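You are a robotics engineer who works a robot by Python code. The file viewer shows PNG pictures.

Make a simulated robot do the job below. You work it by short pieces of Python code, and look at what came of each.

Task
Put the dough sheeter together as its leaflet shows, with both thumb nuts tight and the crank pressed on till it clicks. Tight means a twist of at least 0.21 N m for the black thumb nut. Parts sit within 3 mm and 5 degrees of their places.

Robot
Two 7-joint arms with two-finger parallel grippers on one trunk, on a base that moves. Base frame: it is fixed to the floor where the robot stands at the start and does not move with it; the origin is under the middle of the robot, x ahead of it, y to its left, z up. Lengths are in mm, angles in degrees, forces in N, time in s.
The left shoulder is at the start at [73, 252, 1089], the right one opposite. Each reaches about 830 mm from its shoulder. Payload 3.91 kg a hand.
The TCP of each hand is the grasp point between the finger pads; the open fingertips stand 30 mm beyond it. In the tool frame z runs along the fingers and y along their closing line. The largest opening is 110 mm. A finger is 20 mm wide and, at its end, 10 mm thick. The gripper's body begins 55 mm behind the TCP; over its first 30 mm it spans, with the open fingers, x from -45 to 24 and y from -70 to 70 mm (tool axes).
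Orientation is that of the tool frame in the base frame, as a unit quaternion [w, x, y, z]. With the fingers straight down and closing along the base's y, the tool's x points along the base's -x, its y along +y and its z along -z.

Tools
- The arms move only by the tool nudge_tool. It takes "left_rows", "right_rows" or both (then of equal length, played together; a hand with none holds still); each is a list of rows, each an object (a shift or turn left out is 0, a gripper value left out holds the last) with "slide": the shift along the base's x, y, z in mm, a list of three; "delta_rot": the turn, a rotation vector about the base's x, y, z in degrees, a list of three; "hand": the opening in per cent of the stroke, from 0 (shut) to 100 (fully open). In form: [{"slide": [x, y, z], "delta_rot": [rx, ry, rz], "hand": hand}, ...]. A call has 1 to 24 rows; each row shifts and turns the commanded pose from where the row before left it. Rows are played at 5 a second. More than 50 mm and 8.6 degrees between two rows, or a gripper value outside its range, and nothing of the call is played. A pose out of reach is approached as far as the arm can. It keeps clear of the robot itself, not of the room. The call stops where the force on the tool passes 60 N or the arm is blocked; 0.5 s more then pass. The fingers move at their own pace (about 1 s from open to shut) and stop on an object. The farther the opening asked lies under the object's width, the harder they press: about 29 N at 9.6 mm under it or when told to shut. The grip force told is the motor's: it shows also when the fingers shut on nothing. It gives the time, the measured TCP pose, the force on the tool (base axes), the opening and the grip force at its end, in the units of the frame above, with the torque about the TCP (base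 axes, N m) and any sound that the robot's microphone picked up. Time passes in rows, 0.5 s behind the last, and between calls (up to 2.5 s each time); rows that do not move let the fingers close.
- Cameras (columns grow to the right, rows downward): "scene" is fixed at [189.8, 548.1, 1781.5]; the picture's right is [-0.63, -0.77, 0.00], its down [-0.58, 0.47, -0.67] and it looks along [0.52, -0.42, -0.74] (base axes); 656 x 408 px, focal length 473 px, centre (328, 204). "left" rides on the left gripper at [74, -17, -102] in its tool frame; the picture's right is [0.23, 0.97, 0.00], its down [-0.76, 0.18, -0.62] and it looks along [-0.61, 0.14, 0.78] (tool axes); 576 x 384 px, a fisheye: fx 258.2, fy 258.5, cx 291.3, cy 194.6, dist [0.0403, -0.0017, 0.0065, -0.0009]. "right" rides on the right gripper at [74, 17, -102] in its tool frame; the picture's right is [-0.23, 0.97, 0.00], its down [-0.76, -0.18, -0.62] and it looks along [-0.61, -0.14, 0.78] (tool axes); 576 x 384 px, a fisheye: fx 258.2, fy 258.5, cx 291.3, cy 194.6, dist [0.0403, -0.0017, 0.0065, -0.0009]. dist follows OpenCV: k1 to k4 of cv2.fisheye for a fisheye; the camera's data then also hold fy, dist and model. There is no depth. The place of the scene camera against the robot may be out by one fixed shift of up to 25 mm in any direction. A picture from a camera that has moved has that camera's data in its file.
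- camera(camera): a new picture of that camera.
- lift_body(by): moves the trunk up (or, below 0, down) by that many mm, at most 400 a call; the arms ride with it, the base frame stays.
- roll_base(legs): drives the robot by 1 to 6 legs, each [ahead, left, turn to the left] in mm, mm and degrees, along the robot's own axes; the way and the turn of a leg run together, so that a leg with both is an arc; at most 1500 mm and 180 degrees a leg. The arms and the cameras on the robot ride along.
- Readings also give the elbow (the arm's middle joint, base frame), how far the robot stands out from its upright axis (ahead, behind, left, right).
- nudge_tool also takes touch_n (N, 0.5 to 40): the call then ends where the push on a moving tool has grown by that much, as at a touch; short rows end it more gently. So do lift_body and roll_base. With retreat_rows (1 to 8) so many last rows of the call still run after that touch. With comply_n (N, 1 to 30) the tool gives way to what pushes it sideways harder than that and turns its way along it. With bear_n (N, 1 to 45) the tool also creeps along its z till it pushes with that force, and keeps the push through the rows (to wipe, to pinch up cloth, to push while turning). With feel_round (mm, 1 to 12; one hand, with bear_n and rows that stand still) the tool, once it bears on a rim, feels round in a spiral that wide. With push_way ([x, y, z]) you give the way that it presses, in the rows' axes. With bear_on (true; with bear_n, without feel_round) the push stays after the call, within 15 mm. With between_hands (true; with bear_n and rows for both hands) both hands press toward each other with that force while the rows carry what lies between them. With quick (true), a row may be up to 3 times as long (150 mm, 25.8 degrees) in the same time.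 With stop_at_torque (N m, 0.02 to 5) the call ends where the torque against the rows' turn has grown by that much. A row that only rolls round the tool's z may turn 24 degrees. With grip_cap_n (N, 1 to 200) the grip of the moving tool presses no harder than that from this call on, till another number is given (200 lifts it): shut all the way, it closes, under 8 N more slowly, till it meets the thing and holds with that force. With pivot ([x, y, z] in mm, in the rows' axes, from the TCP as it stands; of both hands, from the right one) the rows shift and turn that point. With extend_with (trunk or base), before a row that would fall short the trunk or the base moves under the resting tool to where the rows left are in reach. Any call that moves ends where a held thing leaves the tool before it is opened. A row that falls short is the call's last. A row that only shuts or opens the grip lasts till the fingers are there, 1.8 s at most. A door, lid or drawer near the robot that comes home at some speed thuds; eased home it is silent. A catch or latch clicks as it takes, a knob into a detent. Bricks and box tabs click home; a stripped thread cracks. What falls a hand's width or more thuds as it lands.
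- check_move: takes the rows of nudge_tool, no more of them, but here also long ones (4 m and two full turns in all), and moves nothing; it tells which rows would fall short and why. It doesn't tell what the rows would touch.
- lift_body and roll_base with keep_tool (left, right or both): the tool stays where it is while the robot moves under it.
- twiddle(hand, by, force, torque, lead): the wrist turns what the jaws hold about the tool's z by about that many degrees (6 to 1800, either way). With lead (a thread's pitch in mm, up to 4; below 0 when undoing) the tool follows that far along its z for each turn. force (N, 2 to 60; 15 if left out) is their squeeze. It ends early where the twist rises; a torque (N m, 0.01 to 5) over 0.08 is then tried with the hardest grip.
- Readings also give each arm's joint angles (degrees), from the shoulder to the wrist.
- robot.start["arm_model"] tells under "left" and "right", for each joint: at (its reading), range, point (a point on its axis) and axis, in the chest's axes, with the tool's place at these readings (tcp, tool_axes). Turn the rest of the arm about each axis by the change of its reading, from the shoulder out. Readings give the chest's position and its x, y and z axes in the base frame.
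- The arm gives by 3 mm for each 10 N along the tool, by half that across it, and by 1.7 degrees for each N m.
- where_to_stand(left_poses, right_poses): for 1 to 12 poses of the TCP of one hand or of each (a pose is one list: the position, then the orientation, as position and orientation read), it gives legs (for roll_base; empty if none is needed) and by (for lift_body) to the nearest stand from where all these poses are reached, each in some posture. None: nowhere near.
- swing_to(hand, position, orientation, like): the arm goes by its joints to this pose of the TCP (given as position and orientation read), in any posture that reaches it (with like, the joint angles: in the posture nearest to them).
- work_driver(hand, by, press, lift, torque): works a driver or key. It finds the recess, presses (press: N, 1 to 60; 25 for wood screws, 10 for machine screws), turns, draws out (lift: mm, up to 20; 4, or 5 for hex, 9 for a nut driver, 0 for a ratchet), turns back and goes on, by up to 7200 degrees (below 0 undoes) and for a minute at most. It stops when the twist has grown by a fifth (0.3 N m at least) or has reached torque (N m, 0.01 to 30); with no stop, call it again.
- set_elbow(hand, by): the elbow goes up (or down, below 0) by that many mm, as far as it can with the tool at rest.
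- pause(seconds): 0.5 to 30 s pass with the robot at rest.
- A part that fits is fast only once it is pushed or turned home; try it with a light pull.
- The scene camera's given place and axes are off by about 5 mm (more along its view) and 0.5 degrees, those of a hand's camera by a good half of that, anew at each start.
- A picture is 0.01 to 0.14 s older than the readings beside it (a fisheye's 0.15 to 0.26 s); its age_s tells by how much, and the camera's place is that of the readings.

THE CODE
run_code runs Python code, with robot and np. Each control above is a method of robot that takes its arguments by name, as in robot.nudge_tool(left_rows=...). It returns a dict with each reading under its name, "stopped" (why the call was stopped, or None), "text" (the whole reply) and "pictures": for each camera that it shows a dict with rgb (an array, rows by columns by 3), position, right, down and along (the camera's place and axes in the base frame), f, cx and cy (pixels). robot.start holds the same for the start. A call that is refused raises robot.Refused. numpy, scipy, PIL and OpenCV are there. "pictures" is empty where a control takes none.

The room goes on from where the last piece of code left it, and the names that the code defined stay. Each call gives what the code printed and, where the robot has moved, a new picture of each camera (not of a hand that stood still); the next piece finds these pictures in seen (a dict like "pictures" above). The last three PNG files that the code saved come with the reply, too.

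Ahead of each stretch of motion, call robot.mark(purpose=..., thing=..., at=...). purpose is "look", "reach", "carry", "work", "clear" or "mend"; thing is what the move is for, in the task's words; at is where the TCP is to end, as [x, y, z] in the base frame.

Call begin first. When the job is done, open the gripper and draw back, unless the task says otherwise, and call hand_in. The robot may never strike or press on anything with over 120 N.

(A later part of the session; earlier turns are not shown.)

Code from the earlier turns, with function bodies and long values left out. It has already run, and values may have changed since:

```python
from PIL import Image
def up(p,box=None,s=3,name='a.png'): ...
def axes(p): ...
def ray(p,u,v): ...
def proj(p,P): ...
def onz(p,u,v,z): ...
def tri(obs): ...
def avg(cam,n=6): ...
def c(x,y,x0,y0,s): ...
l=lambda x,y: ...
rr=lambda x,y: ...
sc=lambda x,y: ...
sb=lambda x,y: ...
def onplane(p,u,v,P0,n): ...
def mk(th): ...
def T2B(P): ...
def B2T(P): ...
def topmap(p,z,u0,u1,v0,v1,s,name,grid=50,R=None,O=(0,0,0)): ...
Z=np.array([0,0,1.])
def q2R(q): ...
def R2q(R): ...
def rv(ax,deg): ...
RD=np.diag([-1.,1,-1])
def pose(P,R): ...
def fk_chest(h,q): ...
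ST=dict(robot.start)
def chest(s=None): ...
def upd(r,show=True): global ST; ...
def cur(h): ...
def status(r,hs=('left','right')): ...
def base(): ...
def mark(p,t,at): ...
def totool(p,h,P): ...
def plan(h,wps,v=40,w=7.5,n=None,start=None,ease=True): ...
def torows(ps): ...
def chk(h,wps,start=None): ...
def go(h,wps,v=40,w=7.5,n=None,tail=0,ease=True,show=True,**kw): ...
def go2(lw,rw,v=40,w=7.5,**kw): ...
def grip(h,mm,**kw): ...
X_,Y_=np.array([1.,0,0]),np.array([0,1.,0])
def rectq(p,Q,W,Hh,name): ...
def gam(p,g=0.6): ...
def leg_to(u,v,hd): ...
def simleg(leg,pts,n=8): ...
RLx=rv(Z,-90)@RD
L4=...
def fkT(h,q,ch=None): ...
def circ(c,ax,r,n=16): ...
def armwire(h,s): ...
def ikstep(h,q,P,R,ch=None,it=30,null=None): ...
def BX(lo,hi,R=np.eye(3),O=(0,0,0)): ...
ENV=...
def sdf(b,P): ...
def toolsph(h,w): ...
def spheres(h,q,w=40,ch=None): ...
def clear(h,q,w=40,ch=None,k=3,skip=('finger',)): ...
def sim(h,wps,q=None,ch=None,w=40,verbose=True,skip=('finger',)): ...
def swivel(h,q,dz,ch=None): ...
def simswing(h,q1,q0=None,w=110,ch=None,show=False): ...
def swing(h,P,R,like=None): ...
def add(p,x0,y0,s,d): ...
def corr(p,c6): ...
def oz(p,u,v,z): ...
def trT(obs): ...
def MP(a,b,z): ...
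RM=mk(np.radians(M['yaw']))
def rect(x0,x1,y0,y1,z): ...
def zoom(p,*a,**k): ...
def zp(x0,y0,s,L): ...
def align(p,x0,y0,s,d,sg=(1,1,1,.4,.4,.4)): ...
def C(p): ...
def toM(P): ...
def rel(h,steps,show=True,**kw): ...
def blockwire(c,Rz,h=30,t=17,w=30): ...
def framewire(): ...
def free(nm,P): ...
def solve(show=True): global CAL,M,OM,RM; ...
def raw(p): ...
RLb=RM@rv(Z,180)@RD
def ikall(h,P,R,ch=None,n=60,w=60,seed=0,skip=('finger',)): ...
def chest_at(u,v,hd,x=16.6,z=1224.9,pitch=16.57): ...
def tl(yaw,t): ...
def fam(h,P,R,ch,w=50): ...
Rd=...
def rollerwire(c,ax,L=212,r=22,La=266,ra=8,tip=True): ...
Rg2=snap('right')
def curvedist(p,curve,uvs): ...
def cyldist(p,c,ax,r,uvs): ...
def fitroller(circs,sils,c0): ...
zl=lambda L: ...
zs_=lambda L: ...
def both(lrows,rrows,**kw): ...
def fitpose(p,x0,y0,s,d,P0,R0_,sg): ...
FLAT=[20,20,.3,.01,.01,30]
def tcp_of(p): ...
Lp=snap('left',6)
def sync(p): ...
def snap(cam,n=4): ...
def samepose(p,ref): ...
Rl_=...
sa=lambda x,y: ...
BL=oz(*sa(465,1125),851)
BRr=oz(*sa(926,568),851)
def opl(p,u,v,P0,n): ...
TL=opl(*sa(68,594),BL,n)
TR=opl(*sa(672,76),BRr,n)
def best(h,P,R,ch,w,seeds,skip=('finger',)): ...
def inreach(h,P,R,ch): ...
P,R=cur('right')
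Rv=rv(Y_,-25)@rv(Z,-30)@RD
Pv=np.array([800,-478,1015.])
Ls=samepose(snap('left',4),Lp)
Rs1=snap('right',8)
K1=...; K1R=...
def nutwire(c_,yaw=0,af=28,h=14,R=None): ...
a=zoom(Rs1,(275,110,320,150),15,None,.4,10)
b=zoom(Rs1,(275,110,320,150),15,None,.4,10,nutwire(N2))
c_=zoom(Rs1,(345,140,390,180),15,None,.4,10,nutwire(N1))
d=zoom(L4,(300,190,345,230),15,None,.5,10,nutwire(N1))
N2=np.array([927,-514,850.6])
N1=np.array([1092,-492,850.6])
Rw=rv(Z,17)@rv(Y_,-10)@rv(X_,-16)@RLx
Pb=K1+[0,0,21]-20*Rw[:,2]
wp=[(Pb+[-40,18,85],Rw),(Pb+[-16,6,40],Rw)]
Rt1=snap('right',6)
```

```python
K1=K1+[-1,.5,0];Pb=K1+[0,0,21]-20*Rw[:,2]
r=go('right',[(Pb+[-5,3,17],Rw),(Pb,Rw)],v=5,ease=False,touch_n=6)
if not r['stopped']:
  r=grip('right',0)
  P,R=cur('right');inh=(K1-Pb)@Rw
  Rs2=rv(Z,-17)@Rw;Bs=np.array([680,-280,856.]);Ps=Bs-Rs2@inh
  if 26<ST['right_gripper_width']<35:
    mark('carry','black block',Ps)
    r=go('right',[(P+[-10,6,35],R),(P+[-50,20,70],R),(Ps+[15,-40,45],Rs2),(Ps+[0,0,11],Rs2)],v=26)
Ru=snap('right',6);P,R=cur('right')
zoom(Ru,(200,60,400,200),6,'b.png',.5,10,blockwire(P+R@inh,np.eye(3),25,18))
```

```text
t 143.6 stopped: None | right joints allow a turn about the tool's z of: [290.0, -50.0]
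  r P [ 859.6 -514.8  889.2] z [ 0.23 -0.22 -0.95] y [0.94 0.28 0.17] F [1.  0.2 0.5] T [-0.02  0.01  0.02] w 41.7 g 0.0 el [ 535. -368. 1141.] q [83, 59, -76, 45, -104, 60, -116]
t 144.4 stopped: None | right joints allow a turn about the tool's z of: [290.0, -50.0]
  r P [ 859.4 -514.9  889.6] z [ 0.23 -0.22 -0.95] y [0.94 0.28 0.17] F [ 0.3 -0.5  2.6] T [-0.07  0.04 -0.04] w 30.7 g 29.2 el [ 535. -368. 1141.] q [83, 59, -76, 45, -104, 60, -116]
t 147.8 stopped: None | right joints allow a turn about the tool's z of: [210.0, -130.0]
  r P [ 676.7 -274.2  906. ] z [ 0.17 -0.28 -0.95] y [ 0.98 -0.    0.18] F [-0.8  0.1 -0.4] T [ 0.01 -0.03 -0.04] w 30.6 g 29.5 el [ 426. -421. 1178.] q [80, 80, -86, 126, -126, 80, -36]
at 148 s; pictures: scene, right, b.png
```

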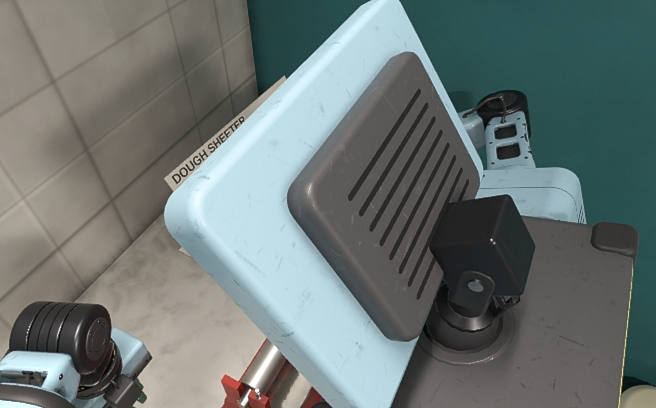

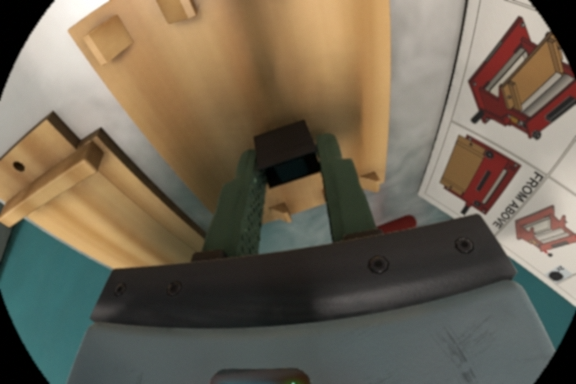

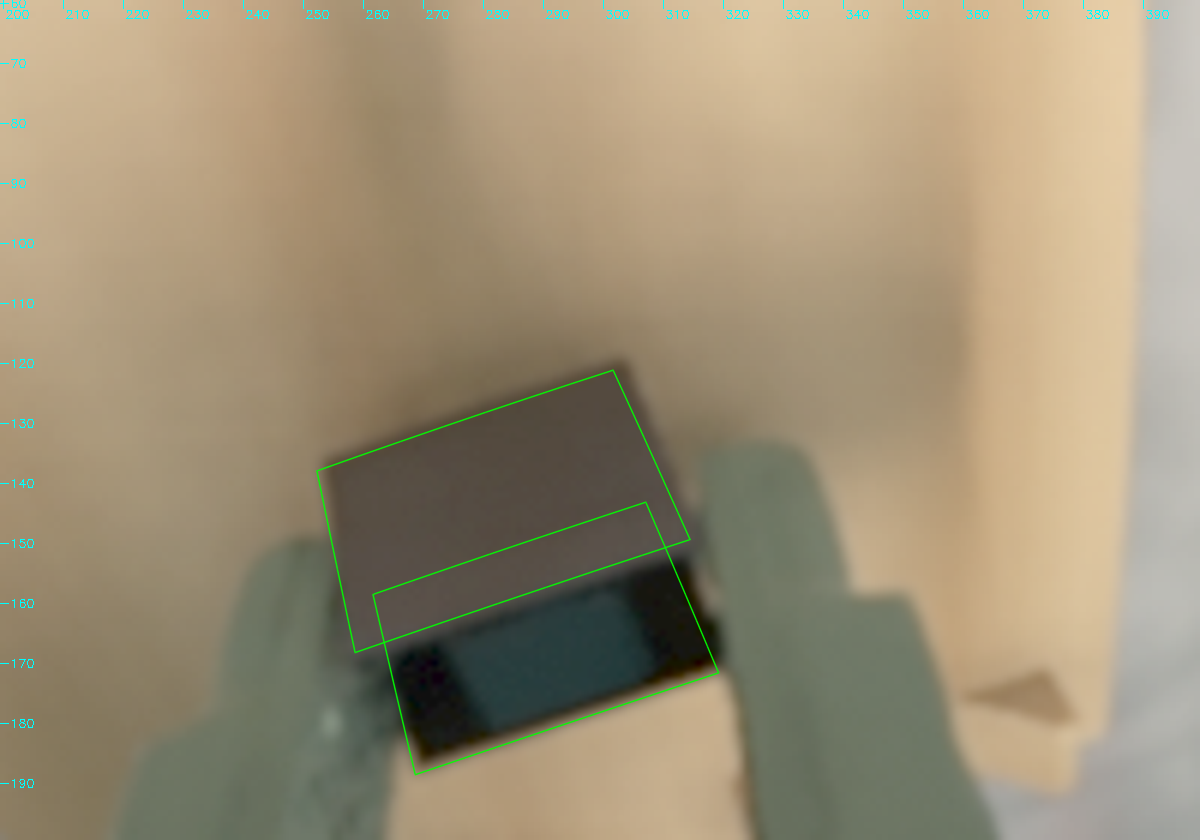

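```python
print('knees',trT([(Rg2,90,64),(Rl_,89,262)]),trT([(Rg2,128,141),(Rl_,142,259)]),'handle',trT([(Rg2,107,206),(Rl_,62,340)]),'torso corner L',trT([(Rg2,41,55),(Rl_,40,303)]))
r=rel('right',[(0,0,-3)]*2+[(0,0,-2)]*7,touch_n=4)
P,R=cur('right');Bs=P+R@inh-[0,0,1];print(Bs)
if r['stopped']:
    r=rel('right',[(0,0,-.5,46),(0,0,0,46),(0,0,0,46)],show=False)
    mark('reach','black block',Bs+[0,0,48])
    r=go('right',[(P+[-3,5,35],R,46),(Bs+[0,-2,74],RLb,40)],v=25,w=8.2)
    Rl2=snap('right',6)
    zoom(Rl2,(230,70,350,190),8,'b.png',.5,10,blockwire(Bs,np.eye(3),26,18))
```

```text
knees (array([248.8, 246.4, 728.3]), [6.0, 6.0]) (array([240.9,  58.1, 721.7]), [3.9, 3.9]) handle (array([344.3,  49.3, 963.3]), [2.1, 2.1]) torso corner L (array([297.6, 281.5, 884.8]), [2.3, 2.3])
t 149.5 stopped: stopped in row 6 (right hand): the force on the tool changed by as much as was asked; the commanded pose now lies on the row's line, as far along as the tool got | right joints allow a turn about the tool's z of: [210.0, -130.0] / stopped in row 6 (right hand): the force on the tool changed by as much as was asked; the commanded pose now lies on the row's line, as far along as the tool got
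  r P [ 676.2 -274.3  897. ] z [ 0.17 -0.28 -0.95] y [0.98 0.   0.18] F [ 0.5  0.3 -0.3] T [ 0.01 -0.    0.  ] w 30.6 g 29.1 el [ 430. -422. 1175.] q [79, 80, -87, 125, -127, 80, -36]
[ 679.61 -279.82  856.08]
t 153.7 stopped: None | right joints allow a turn about the tool's z of: [130.0, -200.0]
  r P [ 678.4 -282.5  929.2] z [ 0.  0. -1.] y [ 0.01 -1.   -0.  ] F [-0.1  0.1 -0.7] T [ 0.01 -0.   -0.02] w 39.7 g 0.1 el [ 415. -423. 1188.] q [77, 83, -75, 116, -100, 78, 33]
at 154 s; pictures: scene, right, b.png
```

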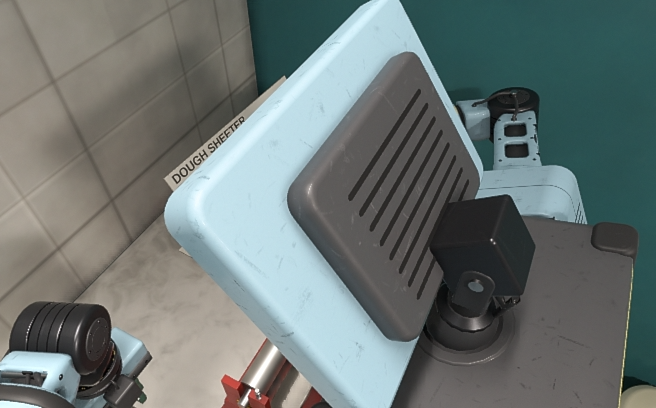

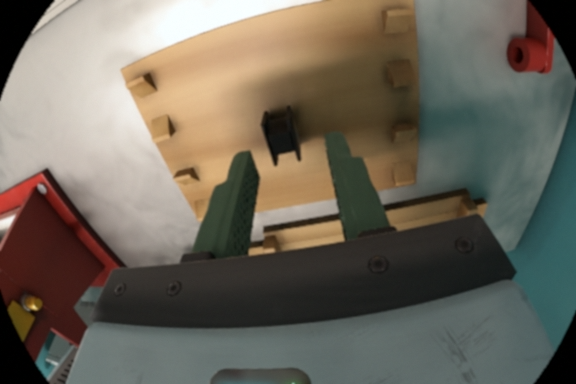

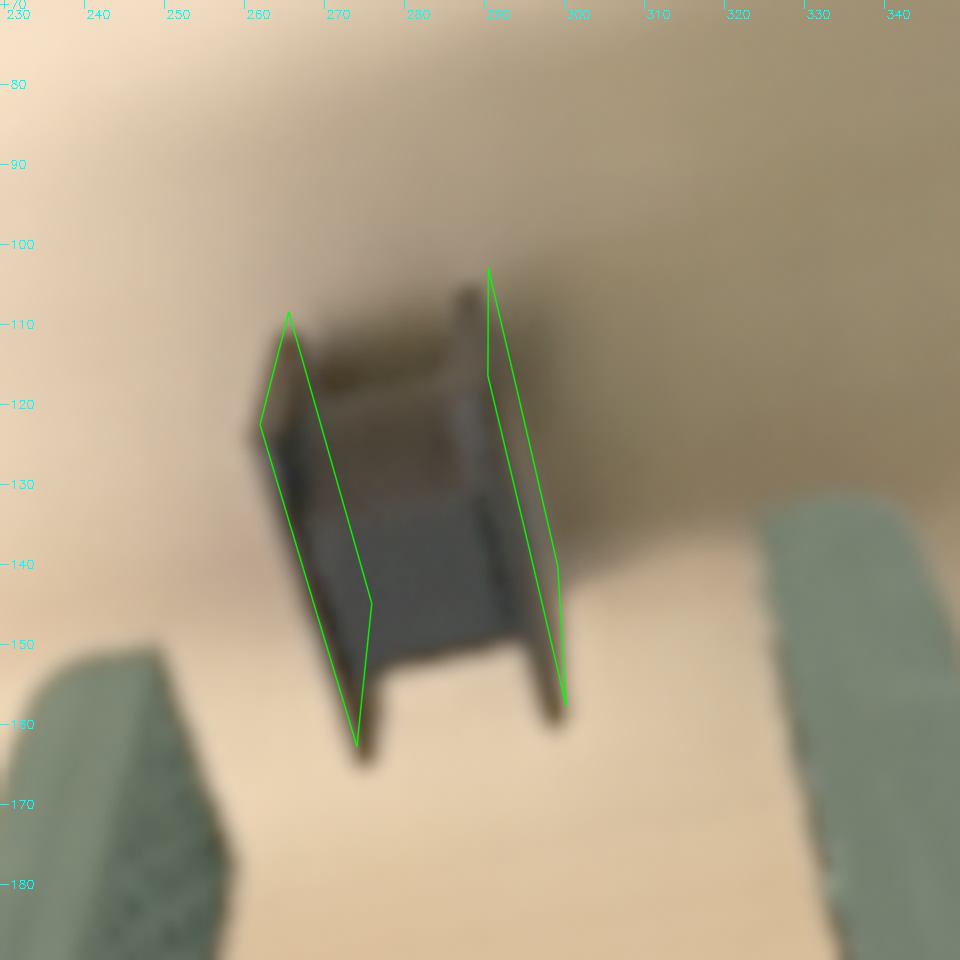

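```python
Bq,BqR=fitpose(Rl2,230,70,8,{(15,9,0):(281,333),(15,-9,0):(483,285),(15,9,26):(249,436),(15,-9,26):(485,385),(-15,9,26):(354,771),(-15,-9,26):(570,728)},Bs,np.eye(3),FLAT)
Rq=BqR@rv(Z,180)@RD
r=go('right',[(Bq+[0,0,48.5],Rq,32)],v=11)
r=grip('right',0)
res=[]
for st in[(345,80,-20),(335,70,-28)]:
  ch=chest_at(*st)
  for th in(40,50,60):
    for yaw in(0,10,20,30):
        Rw=rv(Z,yaw)@rv(X_,-th)@RLx;Pb=np.array([1076,-112,859])-Rw@[10,0,30]
        if not inreach('left',Pb,Rw,ch): continue
        b=best('left',Pb,Rw,ch,0,[[90,60,-90,40,90,-50,-90]])
        if b: res.append((b[0],st,th,yaw,b[1].round().astype(int).tolist()))
for x_ in sorted(res,reverse=True)[:10]: print(x_)
```

```text
fit [ 678.2 -279.2  856.3] rot [0.  0.  0.7] rms 0.7
t 155.0 stopped: None | right joints allow a turn about the tool's z of: [130.0, -200.0]
  r P [ 679.1 -277.9  903.1] z [ 0.  0. -1.] y [ 0.01 -1.   -0.  ] F [-0.7  0.6  0. ] T [-0.02 -0.    0.02] w 31.9 g 0.1 el [ 418. -424. 1176.] q [74, 81, -76, 115, -103, 75, 35]
t 155.5 stopped: None | right joints allow a turn about the tool's z of: [130.0, -200.0]
  r P [ 679.5 -278.   903.3] z [ 0.  0. -1.] y [ 0. -1.  0.] F [ 0.2 -0.3 -0.1] T [-0.02  0.01 -0.04] w 17.5 g 28.6 el [ 418. -424. 1176.] q [74, 81, -76, 115, -103, 75, 35]
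([(16, 'body', 'back'), (22, 'body', 'gus0'), (22, 'cam', 'table')], (335, 70, -28), 50, 20, [82, 23, -76, 40, 108, -34, -48])
([(13, 'body', 'gus0'), (22, 'cam', 'table'), (28, 'body', 'back')], (335, 70, -28), 50, 30, [84, 26, -85, 50, 90, -24, -16])
([(9, 'body', 'gus0'), (18, 'wrist', 'leaf'), (21, 'body', 'back')], (335, 70, -28), 40, 30, [87, 21, -85, 42, 90, -37, -16])
([(-5, 'cam', 'table'), (19, 'upper', 'cheekL'), (21, 'body', 'back')], (335, 70, -28), 60, 20, [76, 25, -68, 43, 119, -28, -64])
([(-5, 'cam', 'table'), (11, 'body', 'gus0'), (32, 'upper', 'cheekL')], (335, 70, -28), 60, 30, [79, 29, -81, 54, 97, -13, -27])
([(-5, 'cam', 'table'), (3, 'upper', 'cheekL'), (11, 'body', 'gus0')], (345, 80, -20), 60, 30, [78, 11, -72, 37, 104, -21, -47])
at 156 s; pictures: scene, right
```

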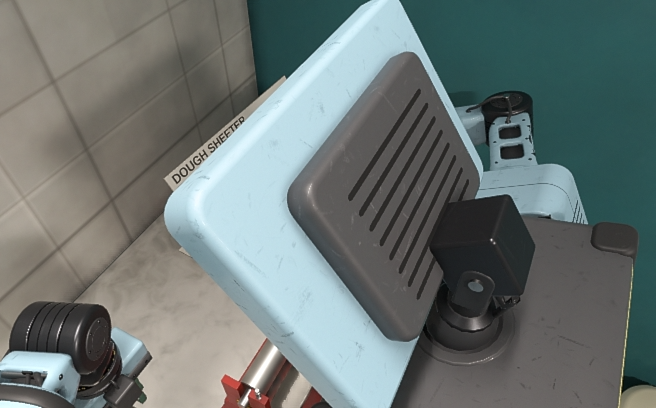

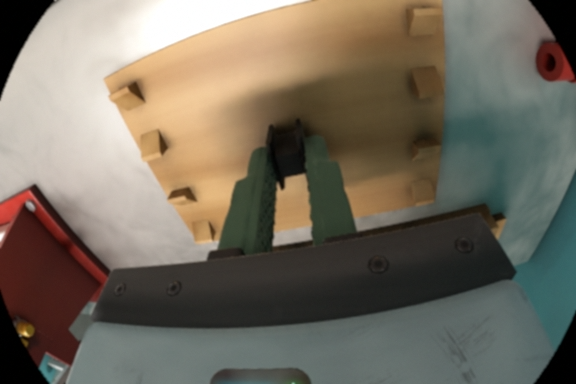

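```python
STB=(340,65,-28)
def preride(P,R,st):
    (u0,v0),h0=base();Rr_=rv(Z,h0-st[2]);return Rr_@(np.array(P,float)-[st[0],st[1],0])+[u0,v0,0],Rr_@R
Rdrag=rv(Z,24)@rv(X_,-48)@RLx
Pq,Rq2=preride([1005,70,975],Rdrag,STB);print(Pq)
ql=sim('left',[(Pq,Rq2)],w=32,skip=())
P,R=cur('right')
wpr=[(P+[0,10,50],R),([650,-110,1110],RLb),(MP(-5,-117,1138),RLb),(MP(3,90,1125),RLb),(MP(1,118,1107),RLb)]
qr=sim('right',wpr+[(MP(1,118,1066),RLb)],w=18,skip=())
for f in np.linspace(0,1,6):
    st=np.array([315,155,0])*(1-f)+np.array(STB)*f;print(st,clear('left',ql,0,chest_at(*st),2,()))
Pc=np.array([1076,-112,859])-Rdrag@[10,0,30]
q=sim('left',[(Pc+[-8,20,30],Rdrag),(Pc,Rdrag),(Pc+[0,150,0],Rdrag),(Pc+[-50,340,0],Rdrag)],ql,chest_at(*STB),w=0)
```

```text
[901.46 469.14 975.  ]
l [901.0, 469.0, 975.0] q [119, 59, -127, 95, 111, -16, -20] err 0.2 el [541.0, 679.0, 1237.0] path (98, 'finger', 'table') end [(98, 'finger', 'table'), (197, 'finger', 'back')]
r [679.0, -268.0, 953.0] q [79, 83, -72, 119, -98, 82, 37] err 0.0 el [418.0, -426.0, 1188.0] path (14, 'finger', 'rollers') end [(55, 'finger', 'rollers'), (72, 'elbow', 'side')]
r [650.0, -110.0, 1110.0] q [99, 61, -62, 133, -79, 108, 72] err 0.0 el [535.0, -379.0, 1201.0] path (63, 'finger', 'rollers') end [(92, 'finger', 'studR'), (97, 'finger', 'cheekR')]
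r [622.0, 4.0, 1138.0] q [106, 39, -65, 133, -73, 108, 96] err 0.0 el [628.0, -286.0, 1223.0] path (32, 'finger', 'studR') end [(41, 'finger', 'studR'), (60, 'finger', 'cheekR')]
r [629.0, 211.0, 1125.0] q [110, 2, -75, 107, -83, 103, 106] err 0.2 el [684.0, -83.0, 1240.0] path (30, 'finger', 'studL') end [(30, 'finger', 'studL'), (47, 'finger', 'cheekL')]
r [626.0, 239.0, 1107.0] q [109, -2, -77, 103, -85, 102, 106] err 0.2 el [682.0, -57.0, 1232.0] path (19, 'finger', 'studL') end [(19, 'finger', 'studL'), (29, 'finger', 'cheekL')]
r [626.0, 239.0, 1066.0] q [106, -2, -82, 105, -89, 99, 106] err 0.2 el [683.0, -61.0, 1209.0] path (0, 'finger', 'mroll') end [(0, 'finger', 'mroll'), (3, 'finger', 'cheekL')]
[315. 155.   0.] [(109, 'finger', 'table'), (205, 'finger', 'back')]
[320.  137.   -5.6] [(109, 'finger', 'table'), (173, 'finger', 'back')]
[325.  119.  -11.2] [(109, 'finger', 'table'), (143, 'body', 'back')]
[330.  101.  -16.8] [(109, 'finger', 'table'), (116, 'body', 'back')]
[335.   83.  -22.4] [(95, 'body', 'back'), (109, 'finger', 'table')]
[340.  65. -28.] [(81, 'body', 'back'), (83, 'body', 'leaf')]
l [1062.0, -78.0, 917.0] q [99, 32, -111, 59, 121, -20, -30] err 0.0 el [820.0, 265.0, 1168.0] path (28, 'body', 'back') end [(28, 'body', 'back'), (29, 'body', 'gus0')]
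l [1070.0, -98.0, 887.0] q [92, 25, -104, 47, 124, -22, -39] err 0.0 el [811.0, 231.0, 1134.0] path (20, 'body', 'back') end [(20, 'body', 'back'), (20, 'body', 'gus0')]
l [1070.0, 52.0, 887.0] q [90, 49, -100, 66, 126, -23, -48] err 0.2 el [801.0, 365.0, 1144.0] path (20, 'body', 'back') end [(20, 'body', 'back'), (28, 'cam', 'table')]
l [1020.0, 242.0, 887.0] q [77, 75, -89, 81, 140, -28, -72] err 0.2 el [725.0, 501.0, 1163.0] path (23, 'body', 'back') end [(28, 'cam', 'table'), (70, 'body', 'back')]
at 156 s; pictures: none, as the robot has not moved
```

```python
mark('carry','black block',MP(0,117,1066))
r=both(torows(plan('left',[(Pq,Rq2,60)],40,8.2)),torows(plan('right',wpr,38)))
Rn=snap('right',6);scn=snap('scene')
P,R=cur('right');W=framewire()+blockwire(P-[0,0,45],RM,26,18)
a=zoom(Rn,(240,60,340,210),7,None,.5,10,W);b=zoom(Rn,(240,60,340,210),7,None,.5,10);Image.fromarray(np.hstack([b,a])).save('a.png')
zoom(scn,(200,330,300,408),10,'c.png',.6,10)
```

```text
t 159.8 stopped: None | left joints allow a turn about the tool's z of: [160.0, -230.0] / right joints allow a turn about the tool's z of: [70.0, -270.0]
  l P [901.5 466.8 974.6] z [ 0.58 -0.47 -0.66] y [ 0.62  0.78 -0.  ] F [-0.8 -1.   0.2] T [ 0.    0.01 -0.01] w 59.9 g 0.1 el [ 542.  679. 1230.] q [117, 60, -124, 94, 110, -17, -19]
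  r P [ 625.4  241.3 1106.9] z [-0.01  0.   -1.  ] y [ 0.01 -1.   -0.  ] F [ 0.3  0.2 -0.3] T [0.   0.03 0.01] w 17.5 g 29.3 el [ 677.  -65. 1267.] q [115, -1, -83, 103, -80, 94, 105]
at 160 s; pictures: scene, right, left, a.png, c.png
```

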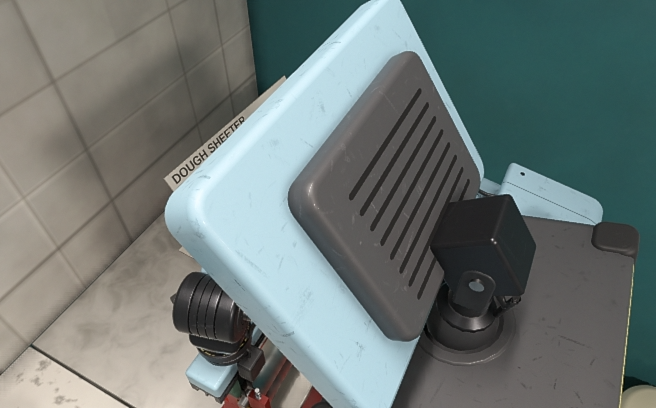

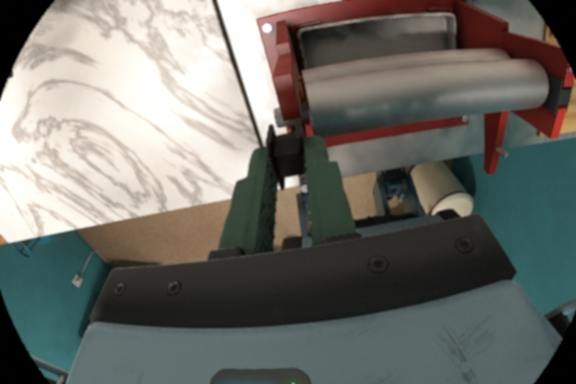

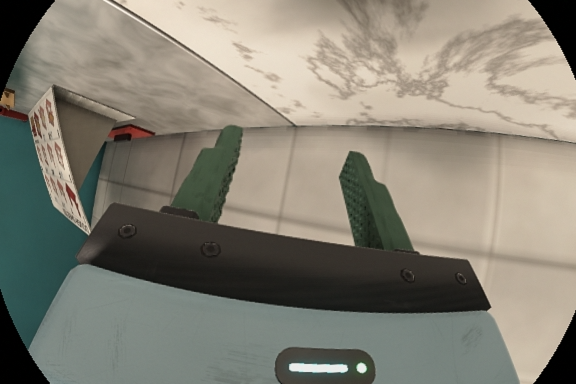

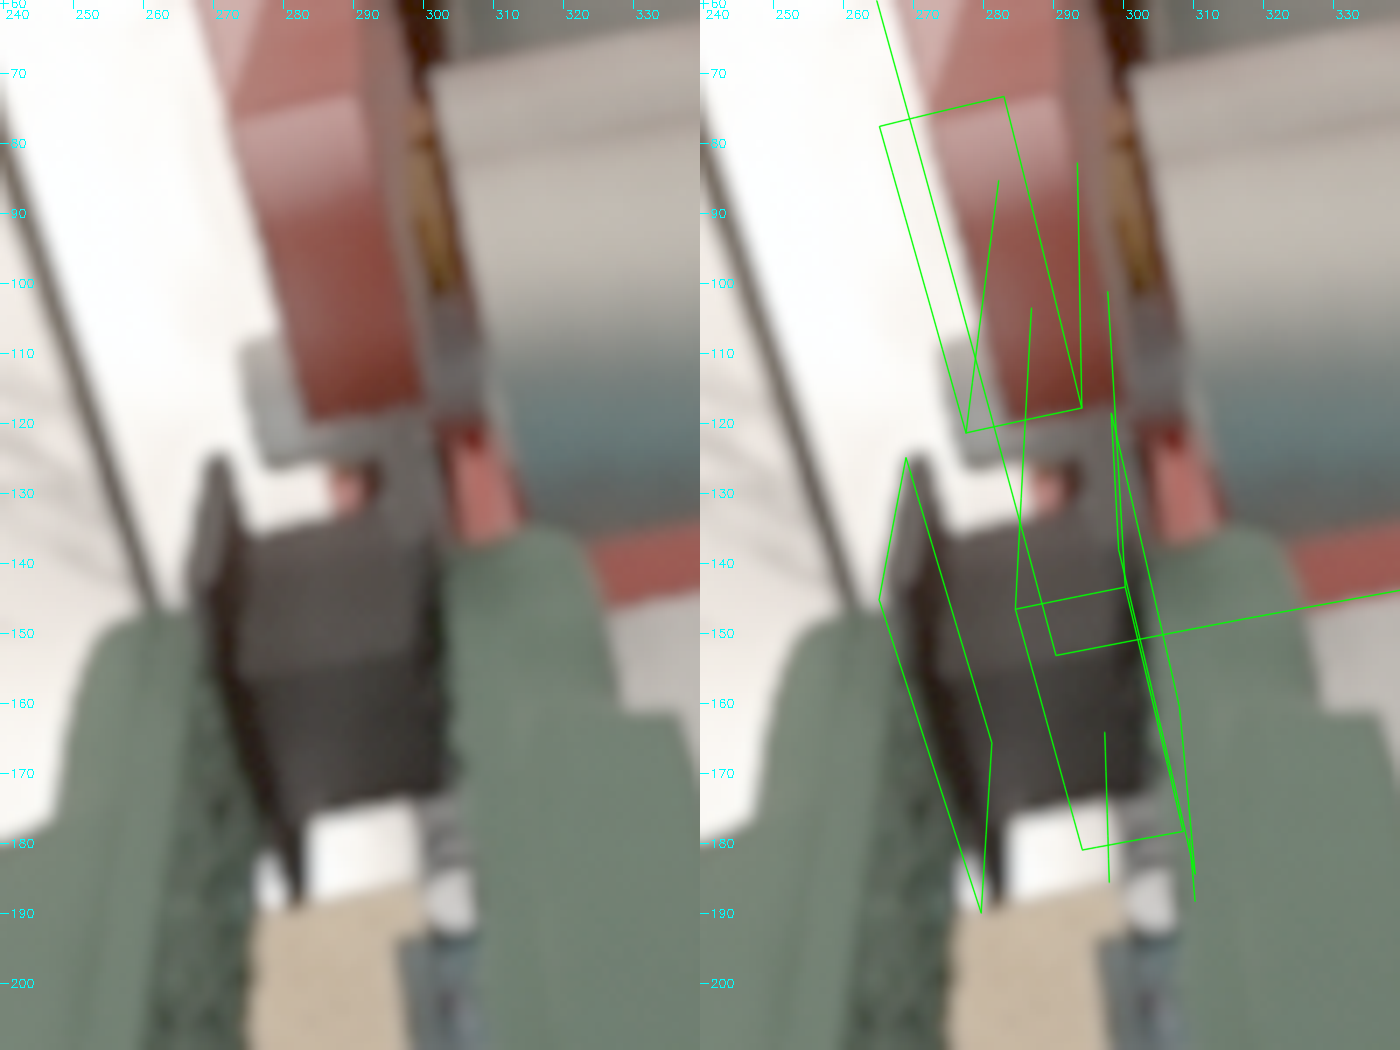

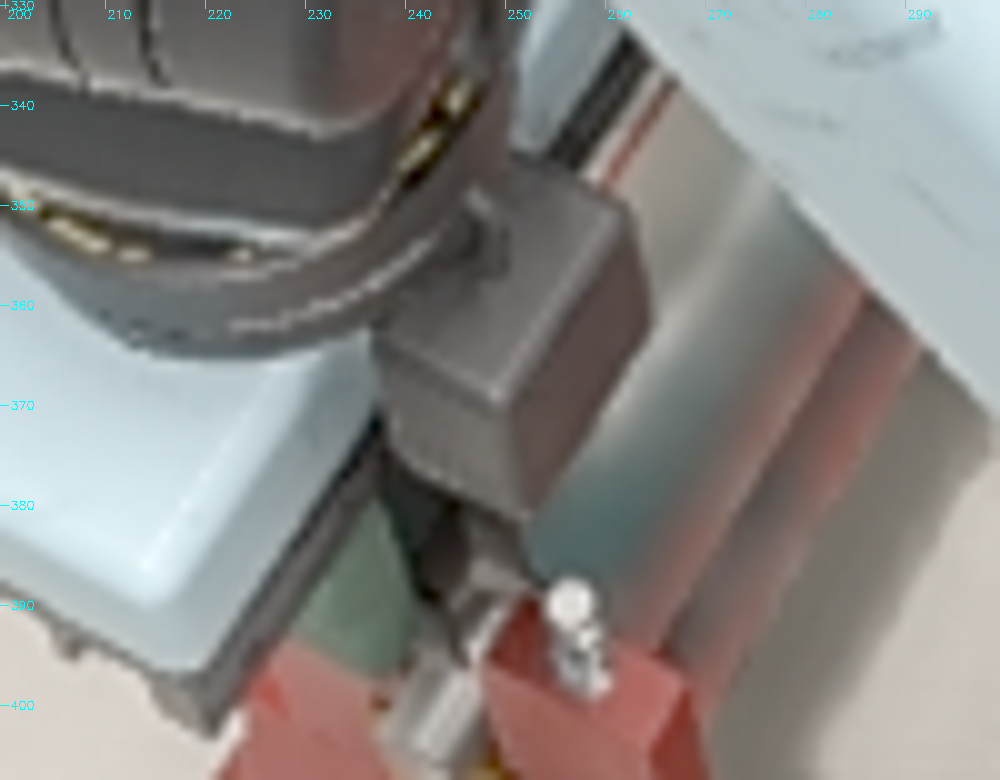

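```python
Bp,BR=fitpose(Rn,240,60,7,{(15,9,0):(205,455),(15,9,26):(183,592),(15,-9,26):(438,541),(-15,9,26):(287,908)},P-[0,0,44.5],RM,[3,3,.5,.5,.5,1])
Sp,SR=fitpose(Rn,240,60,7,{(40,5.8,0):(226,124),(40,-5.8,0):(360,94),(9.7,5.8,0):(306,425),(9.7,-5.8,0):(425,403),(-25.8,0,26):(450,903)},MP(0,117,1047.7),RM,[8,8,.5,.01,.01,.5])
d=Sp-Bp;print(d)
r=rel('right',[(d[0]/2,d[1]/2,-3.5,None,(0,0,.2))]*2+[(0,0,-3)]*10+[(0,0,-2)]*6,touch_n=6)
print(cur('right')[0]-P+Bp)
```

```text
fit [ 625.6  237.4 1063.1] rot [ 0.5  0.  -0.3] rms 0.61
fit [ 624.6  234.2 1048.4] rot [-0.  -0.  -0.6] rms 0.89
[ -0.95  -3.2  -14.73]
t 163.8 stopped: stopped in row 17 (right hand): the force on the tool changed by as much as was asked; the commanded pose now lies on the row's line, as far along as the tool got | right joints allow a turn about the tool's z of: [70.0, -270.0] / stopped in row 17 (right hand): the force on the tool changed by as much as was asked; the commanded pose now lies on the row's line, as far along as the tool got
  r P [ 625.7  236.3 1066.1] z [-0.    0.01 -1.  ] y [ 0.02 -1.   -0.01] F [0.6 0.5 0.6] T [-0.02 -0.    0.02] w 17.5 g 29.0 el [ 683.  -67. 1247.] q [112, 0, -87, 105, -84, 91, 105]
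[ 626.4   235.71 1021.74]
at 164 s; pictures: scene, right
```

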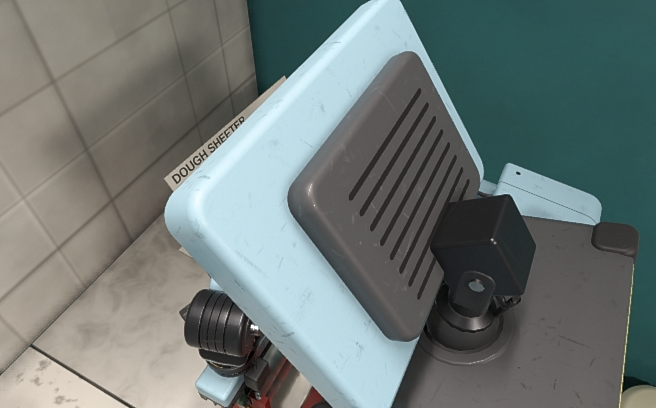

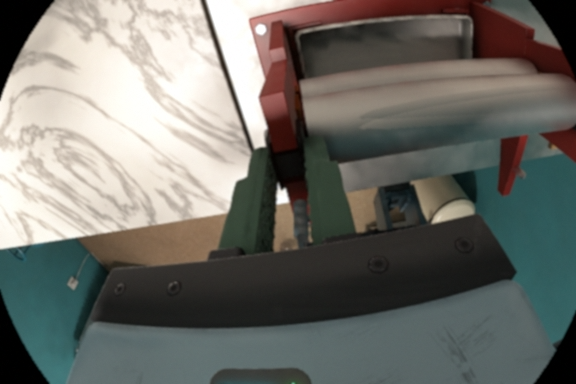

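```python
mark('clear','black block',[700,160,1145])
r=grip('right',32)
P,R=cur('right')
r=go('right',[(P+[0,0,45],R),([700,160,1148],RLb,42)],v=28)
Rv1=snap('right',6)
zoom(Rv1,(120,90,560,260),3.5,'a.png',.55,20)
for f in np.linspace(0,1,5):
    st=np.array([315,155,0])*(1-f)+np.array(STB)*f;print(st,clear('left',ST['left_joint angles'],60,chest_at(*st),2,()),clear('right',ST['right_joint angles'],42,chest_at(*st),2,()))
print(ST['chest position'],leg_to(*STB))
print('bin',trT([(Rd,81,152),(Rn,456,207)]),trT([(Rd,81,152),(Rg2,141,210)]))
```

```text
t 164.3 stopped: None | right joints allow a turn about the tool's z of: [70.0, -270.0]
  r P [ 625.7  236.3 1066.1] z [-0.    0.01 -1.  ] y [ 0.02 -1.   -0.01] F [-0.3  0.  -0.7] T [ 0.    0.03 -0.02] w 32.7 g 0.2 el [ 683.  -67. 1247.] q [112, 0, -87, 105, -84, 91, 105]
t 166.2 stopped: None | right joints allow a turn about the tool's z of: [110.0, -260.0]
  r P [ 699.6  160.3 1148.9] z [-0. -0. -1.] y [ 0.01 -1.    0.  ] F [ 0.6  1.3 -0.1] T [ 0.02 -0.05 -0.01] w 41.5 g 0.2 el [ 675. -140. 1277.] q [117, 12, -80, 101, -78, 100, 90]
[315. 155.   0.] [(106, 'finger', 'table'), (185, 'finger', 'back')] [(93, 'finger', 'cheekL'), (100, 'finger', 'mroll')]
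[321.25 132.5   -7.  ] [(106, 'finger', 'table'), (144, 'finger', 'back')] [(86, 'finger', 'studR'), (99, 'finger', 'cheekR')]
[327.5 110.  -14. ] [(106, 'finger', 'table'), (112, 'finger', 'back')] [(62, 'finger', 'studR'), (81, 'finger', 'cheekR')]
[333.75  87.5  -21.  ] [(91, 'finger', 'back'), (106, 'finger', 'table')] [(69, 'finger', 'studR'), (85, 'finger', 'cheekR')]
[340.  65. -28.] [(76, 'finger', 'leaf'), (80, 'finger', 'back')] [(104, 'finger', 'studR'), (115, 'finger', 'cheekR')]
[244.1, 271.8, 1220.7] [46.84173501488763, -82.5363189153516, -27.700000000000003]
bin (array([-179.3, -383.7,  405.4]), [0.3, 0.3]) (array([-240. , -396.3,  353.6]), [1.5, 1.5])
at 166 s; pictures: scene, right, a.png
```

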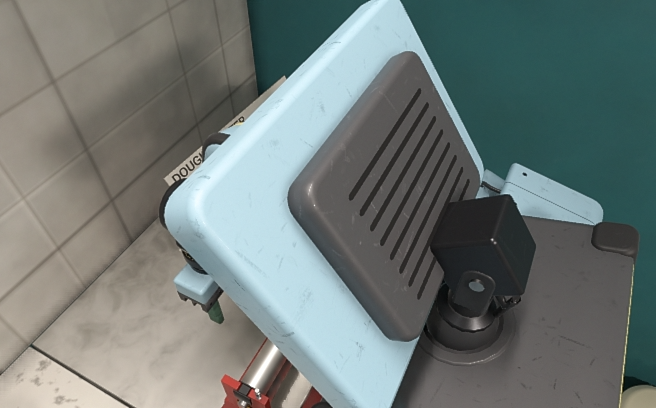

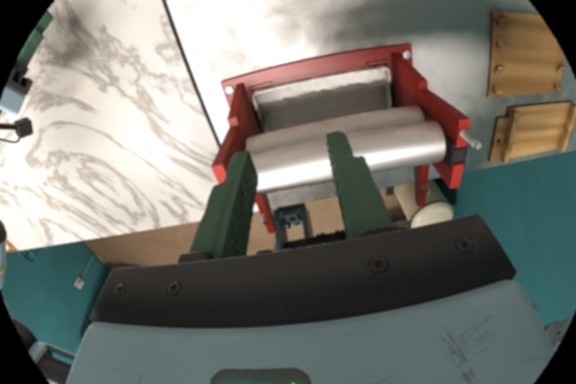

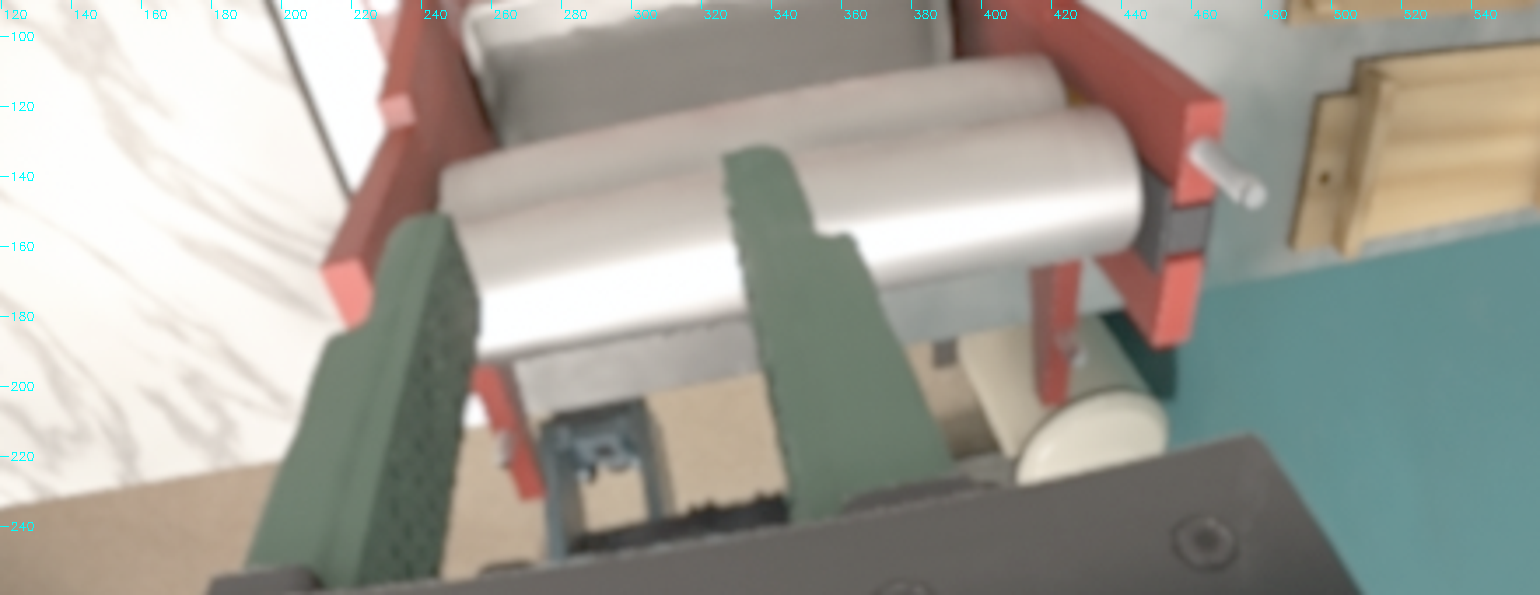

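```python
scq=snap('scene');zoom(scq,(210,360,290,408),12,'c.png',.55,10,blockwire(MP(0,117,1020.5),RM,26,18))
mark('reach','bridge',Pc)
r=upd(robot.roll_base(legs=[leg_to(*STB)]));print(base())
Lb1=snap('left',6)
def bridgewire(c_,R=np.eye(3),L=268,W=76,t=8,hl=100,hw=14,hh=18):
    out=[rect(-W/2,W/2,-L/2,L/2,0),rect(-W/2,W/2,-L/2,L/2,t),rect(-hw/2,hw/2,-hl/2,hl/2,t),rect(-hw/2,hw/2,-hl/2,hl/2,t+hh)]+[circ(np.array([-s*25.8,s*117,t]),Z,4.5) for s in(-1,1)]
    return [np.array(c_)+o@R.T for o in out]
BRG=np.array([1076,-228,850.6])
zoom(Lb1,(60,0,360,200),5,'a.png',.7,20,bridgewire(BRG)+[np.array([BL,TL]),np.array([[1134,-564,850.6],[1134,200,850.6]])])
```

```text
t 168.3 stopped: None | 
  l P [1004.7   67.4  974.3] z [ 0.3  -0.68 -0.67] y [ 0.92  0.4  -0.  ] F [-0.2 -0.5 -0.3] T [-0.02 -0.01  0.  ] w 59.9 g 0.1 el [ 784.  424. 1232.] q [117, 60, -124, 94, 110, -17, -20]
  r P [ 683.3 -110.2 1147.1] z [-0. -0. -1.] y [-0.46 -0.89  0.  ] F [-0.3  0.3  0.4] T [ 0.02 -0.02 -0.02] w 41.5 g 0.1 el [ 522. -366. 1280.] q [117, 12, -80, 101, -78, 100, 90]
(array([336.12,  64.41]), -27.599999999999998)
at 168 s; pictures: scene, right, left, c.png, a.png
```

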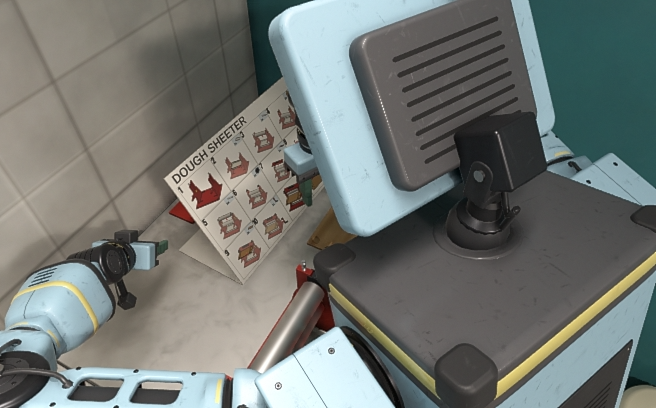

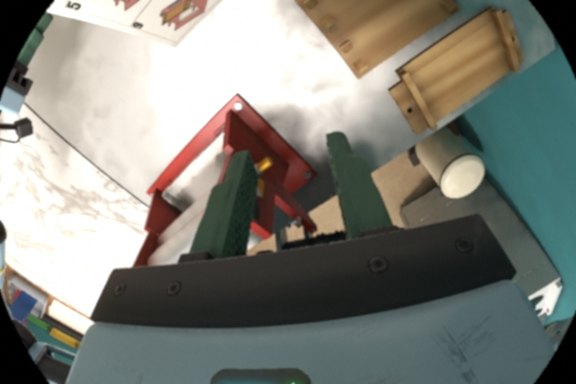

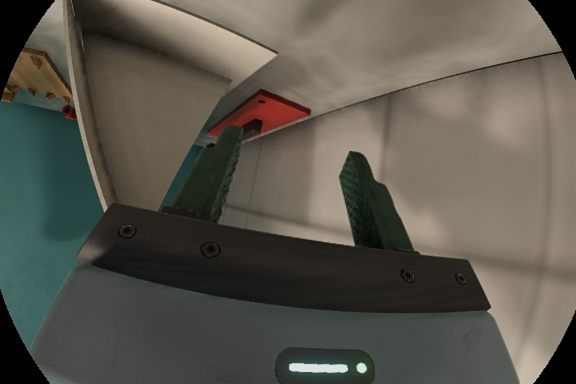

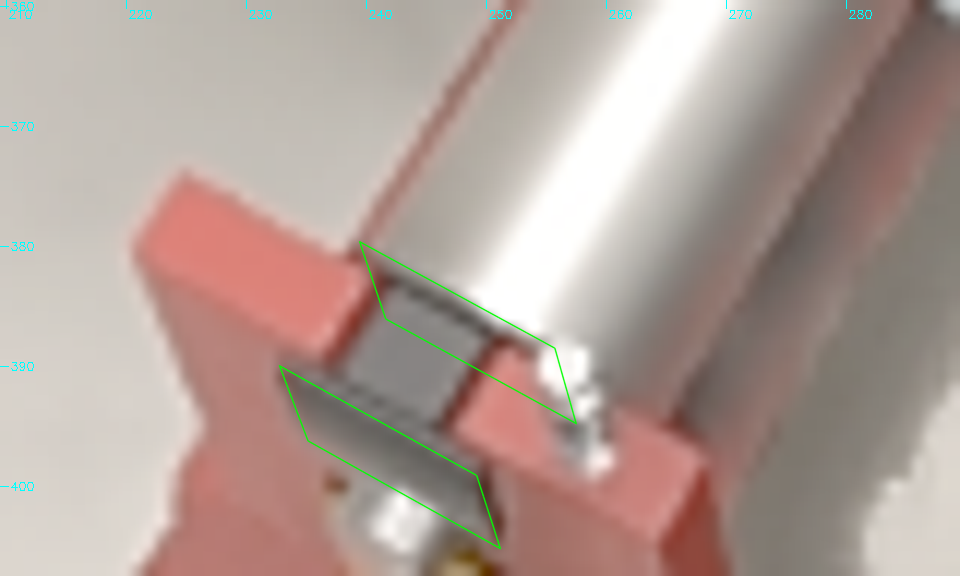

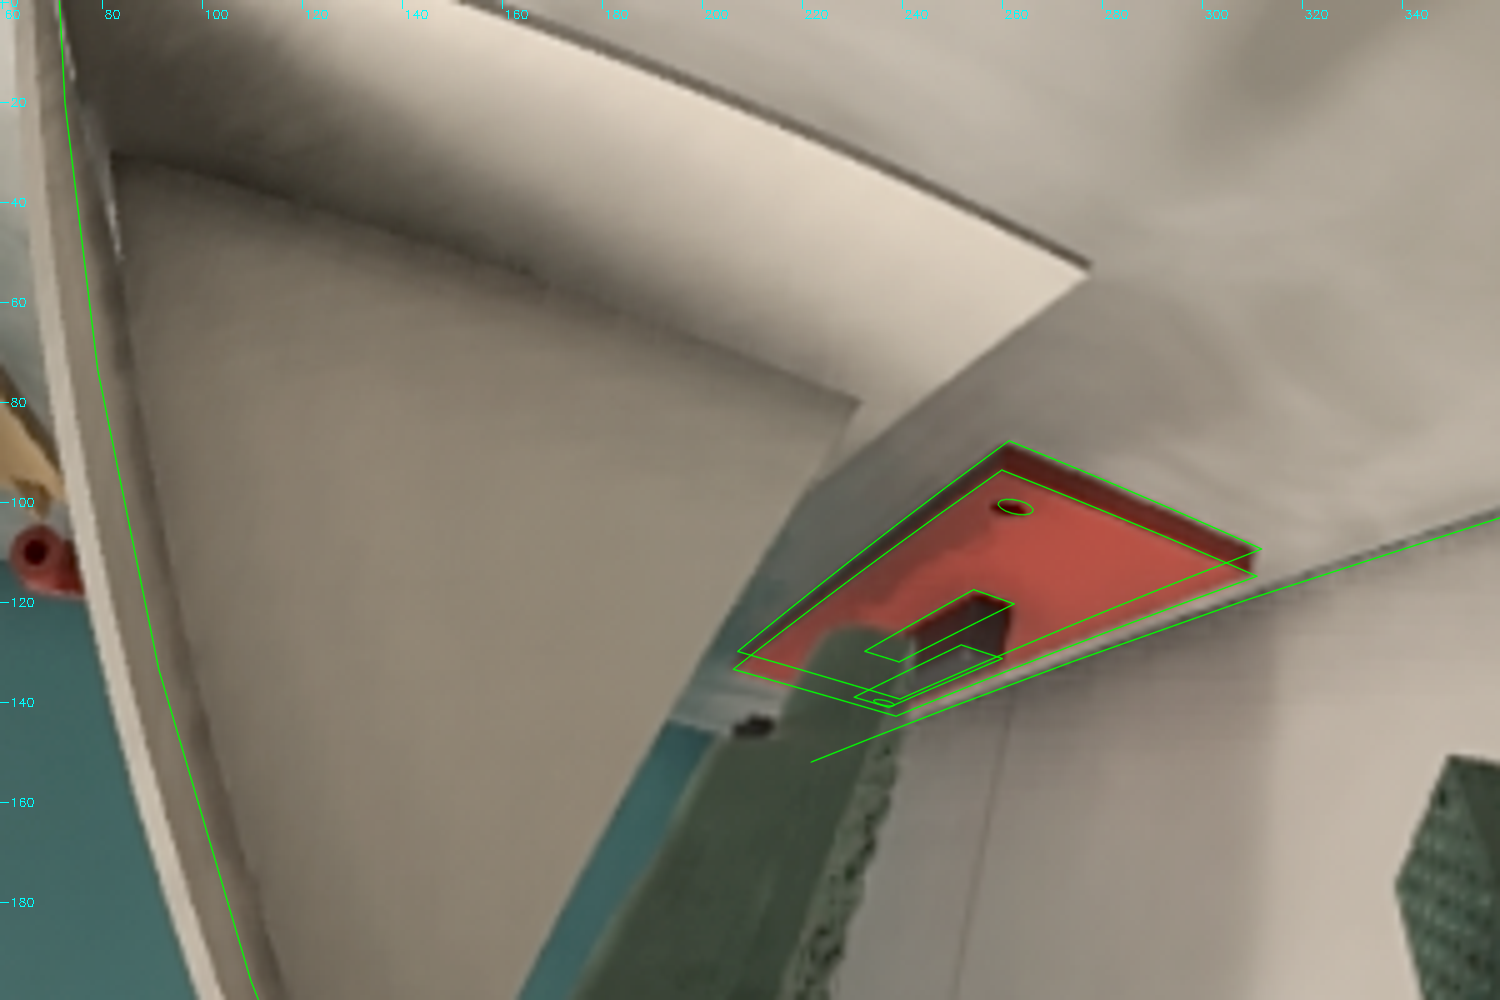

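```python
Pc=np.array([1074,-120,858.6])-Rdrag@[10,0,30]
wp=[([1045,0,940],Rdrag,0),(Pc+[-2,10,22],Rdrag,0),(Pc+[0,0,9],Rdrag,0)]
q=sim('left',wp+[(Pc,Rdrag)],w=0)
r=go('left',wp,v=25)
r=rel('left',[(0,0,-2.5)]*7,touch_n=5)
P,R=cur('left');print(P+R@[10,0,30])
```

```text
l [1045.0, 0.0, 940.0] q [106, 46, -115, 76, 118, -18, -27] err 0.0 el [811.0, 346.0, 1197.0] path (44, 'body', 'back') end [(44, 'body', 'back'), (51, 'body', 'leaf')]
l [1066.0, -96.0, 908.0] q [97, 28, -107, 53, 123, -22, -34] err 0.0 el [813.0, 242.0, 1152.0] path (23, 'body', 'gus0') end [(23, 'body', 'gus0'), (24, 'body', 'back')]
l [1068.0, -106.0, 895.0] q [94, 25, -104, 47, 124, -23, -37] err 0.0 el [809.0, 226.0, 1138.0] path (14, 'body', 'gus0') end [(14, 'body', 'gus0'), (22, 'body', 'back')]
l [1068.0, -106.0, 886.0] q [93, 24, -103, 46, 124, -23, -39] err 0.0 el [806.0, 223.0, 1131.0] path (13, 'body', 'gus0') end [(13, 'body', 'gus0'), (22, 'body', 'back')]
t 170.9 stopped: None | left joints allow a turn about the tool's z of: [140.0, -230.0]
  l P [1067.7 -107.3  892.8] z [ 0.3  -0.68 -0.67] y [0.91 0.41 0.  ] F [-0.9 -0.4 -0.3] T [-0.02  0.05  0.04] w 0.0 g 22.3 el [ 812.  224. 1134.] q [94, 24, -105, 47, 123, -23, -36]
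t 172.6 stopped: stopped in row 6 (left hand): the force on the tool changed by as much as was asked; the commanded pose now lies on the row's line, as far along as the tool got | left joints allow a turn about the tool's z of: [140.0, -230.0] / stopped in row 6 (left hand): the force on the tool changed by as much as was asked; the commanded pose now lies on the row's line, as far along as the tool got
  l P [1068.2 -107.4  885.3] z [ 0.31 -0.68 -0.67] y [0.91 0.41 0.  ] F [ 0.4 -0.6 -0.6] T [ 0.03  0.01 -0.04] w 0.0 g 22.4 el [ 809.  223. 1130.] q [92, 24, -103, 46, 123, -23, -38]
[1074.68 -121.59  857.81]
at 173 s; pictures: scene, left
```

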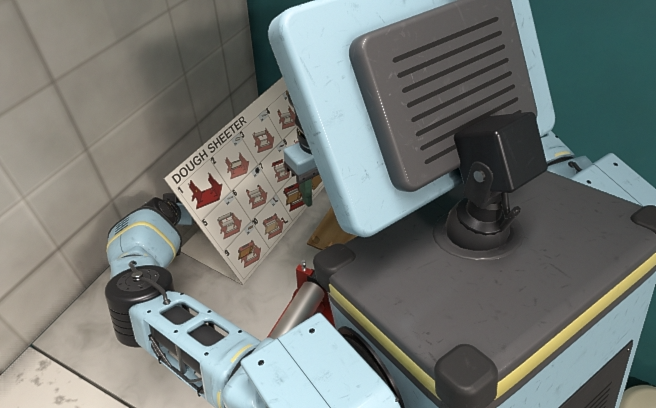

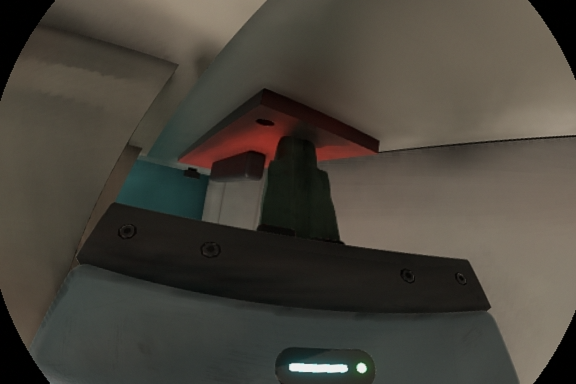

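```python
Lb2=snap('left',8);zoom(Lb2,(170,155,215,190),20,'a.png',.45,10)
mark('work','bridge',Pc+[-50,320,0])
r=rel('left',[(0,0,-2),(0,0,0),(0,0,0),(0,3,0),(0,6,0),(0,8,0),(0,5,0)],bear_n=12,push_way=[0,0,-1],bear_on=True)
```

```text
t 174.3 stopped: None | left joints allow a turn about the tool's z of: [140.0, -230.0]
  l P [1068.8  -86.7  885.4] z [ 0.31 -0.69 -0.66] y [0.91 0.41 0.  ] F [ 0.7 -1.5  9.4] T [-0.17 -0.07  0.  ] w 0.0 g 22.6 el [ 811.  247. 1128.] q [92, 28, -102, 51, 122, -22, -38]
at 174 s; pictures: scene, left, a.png
```

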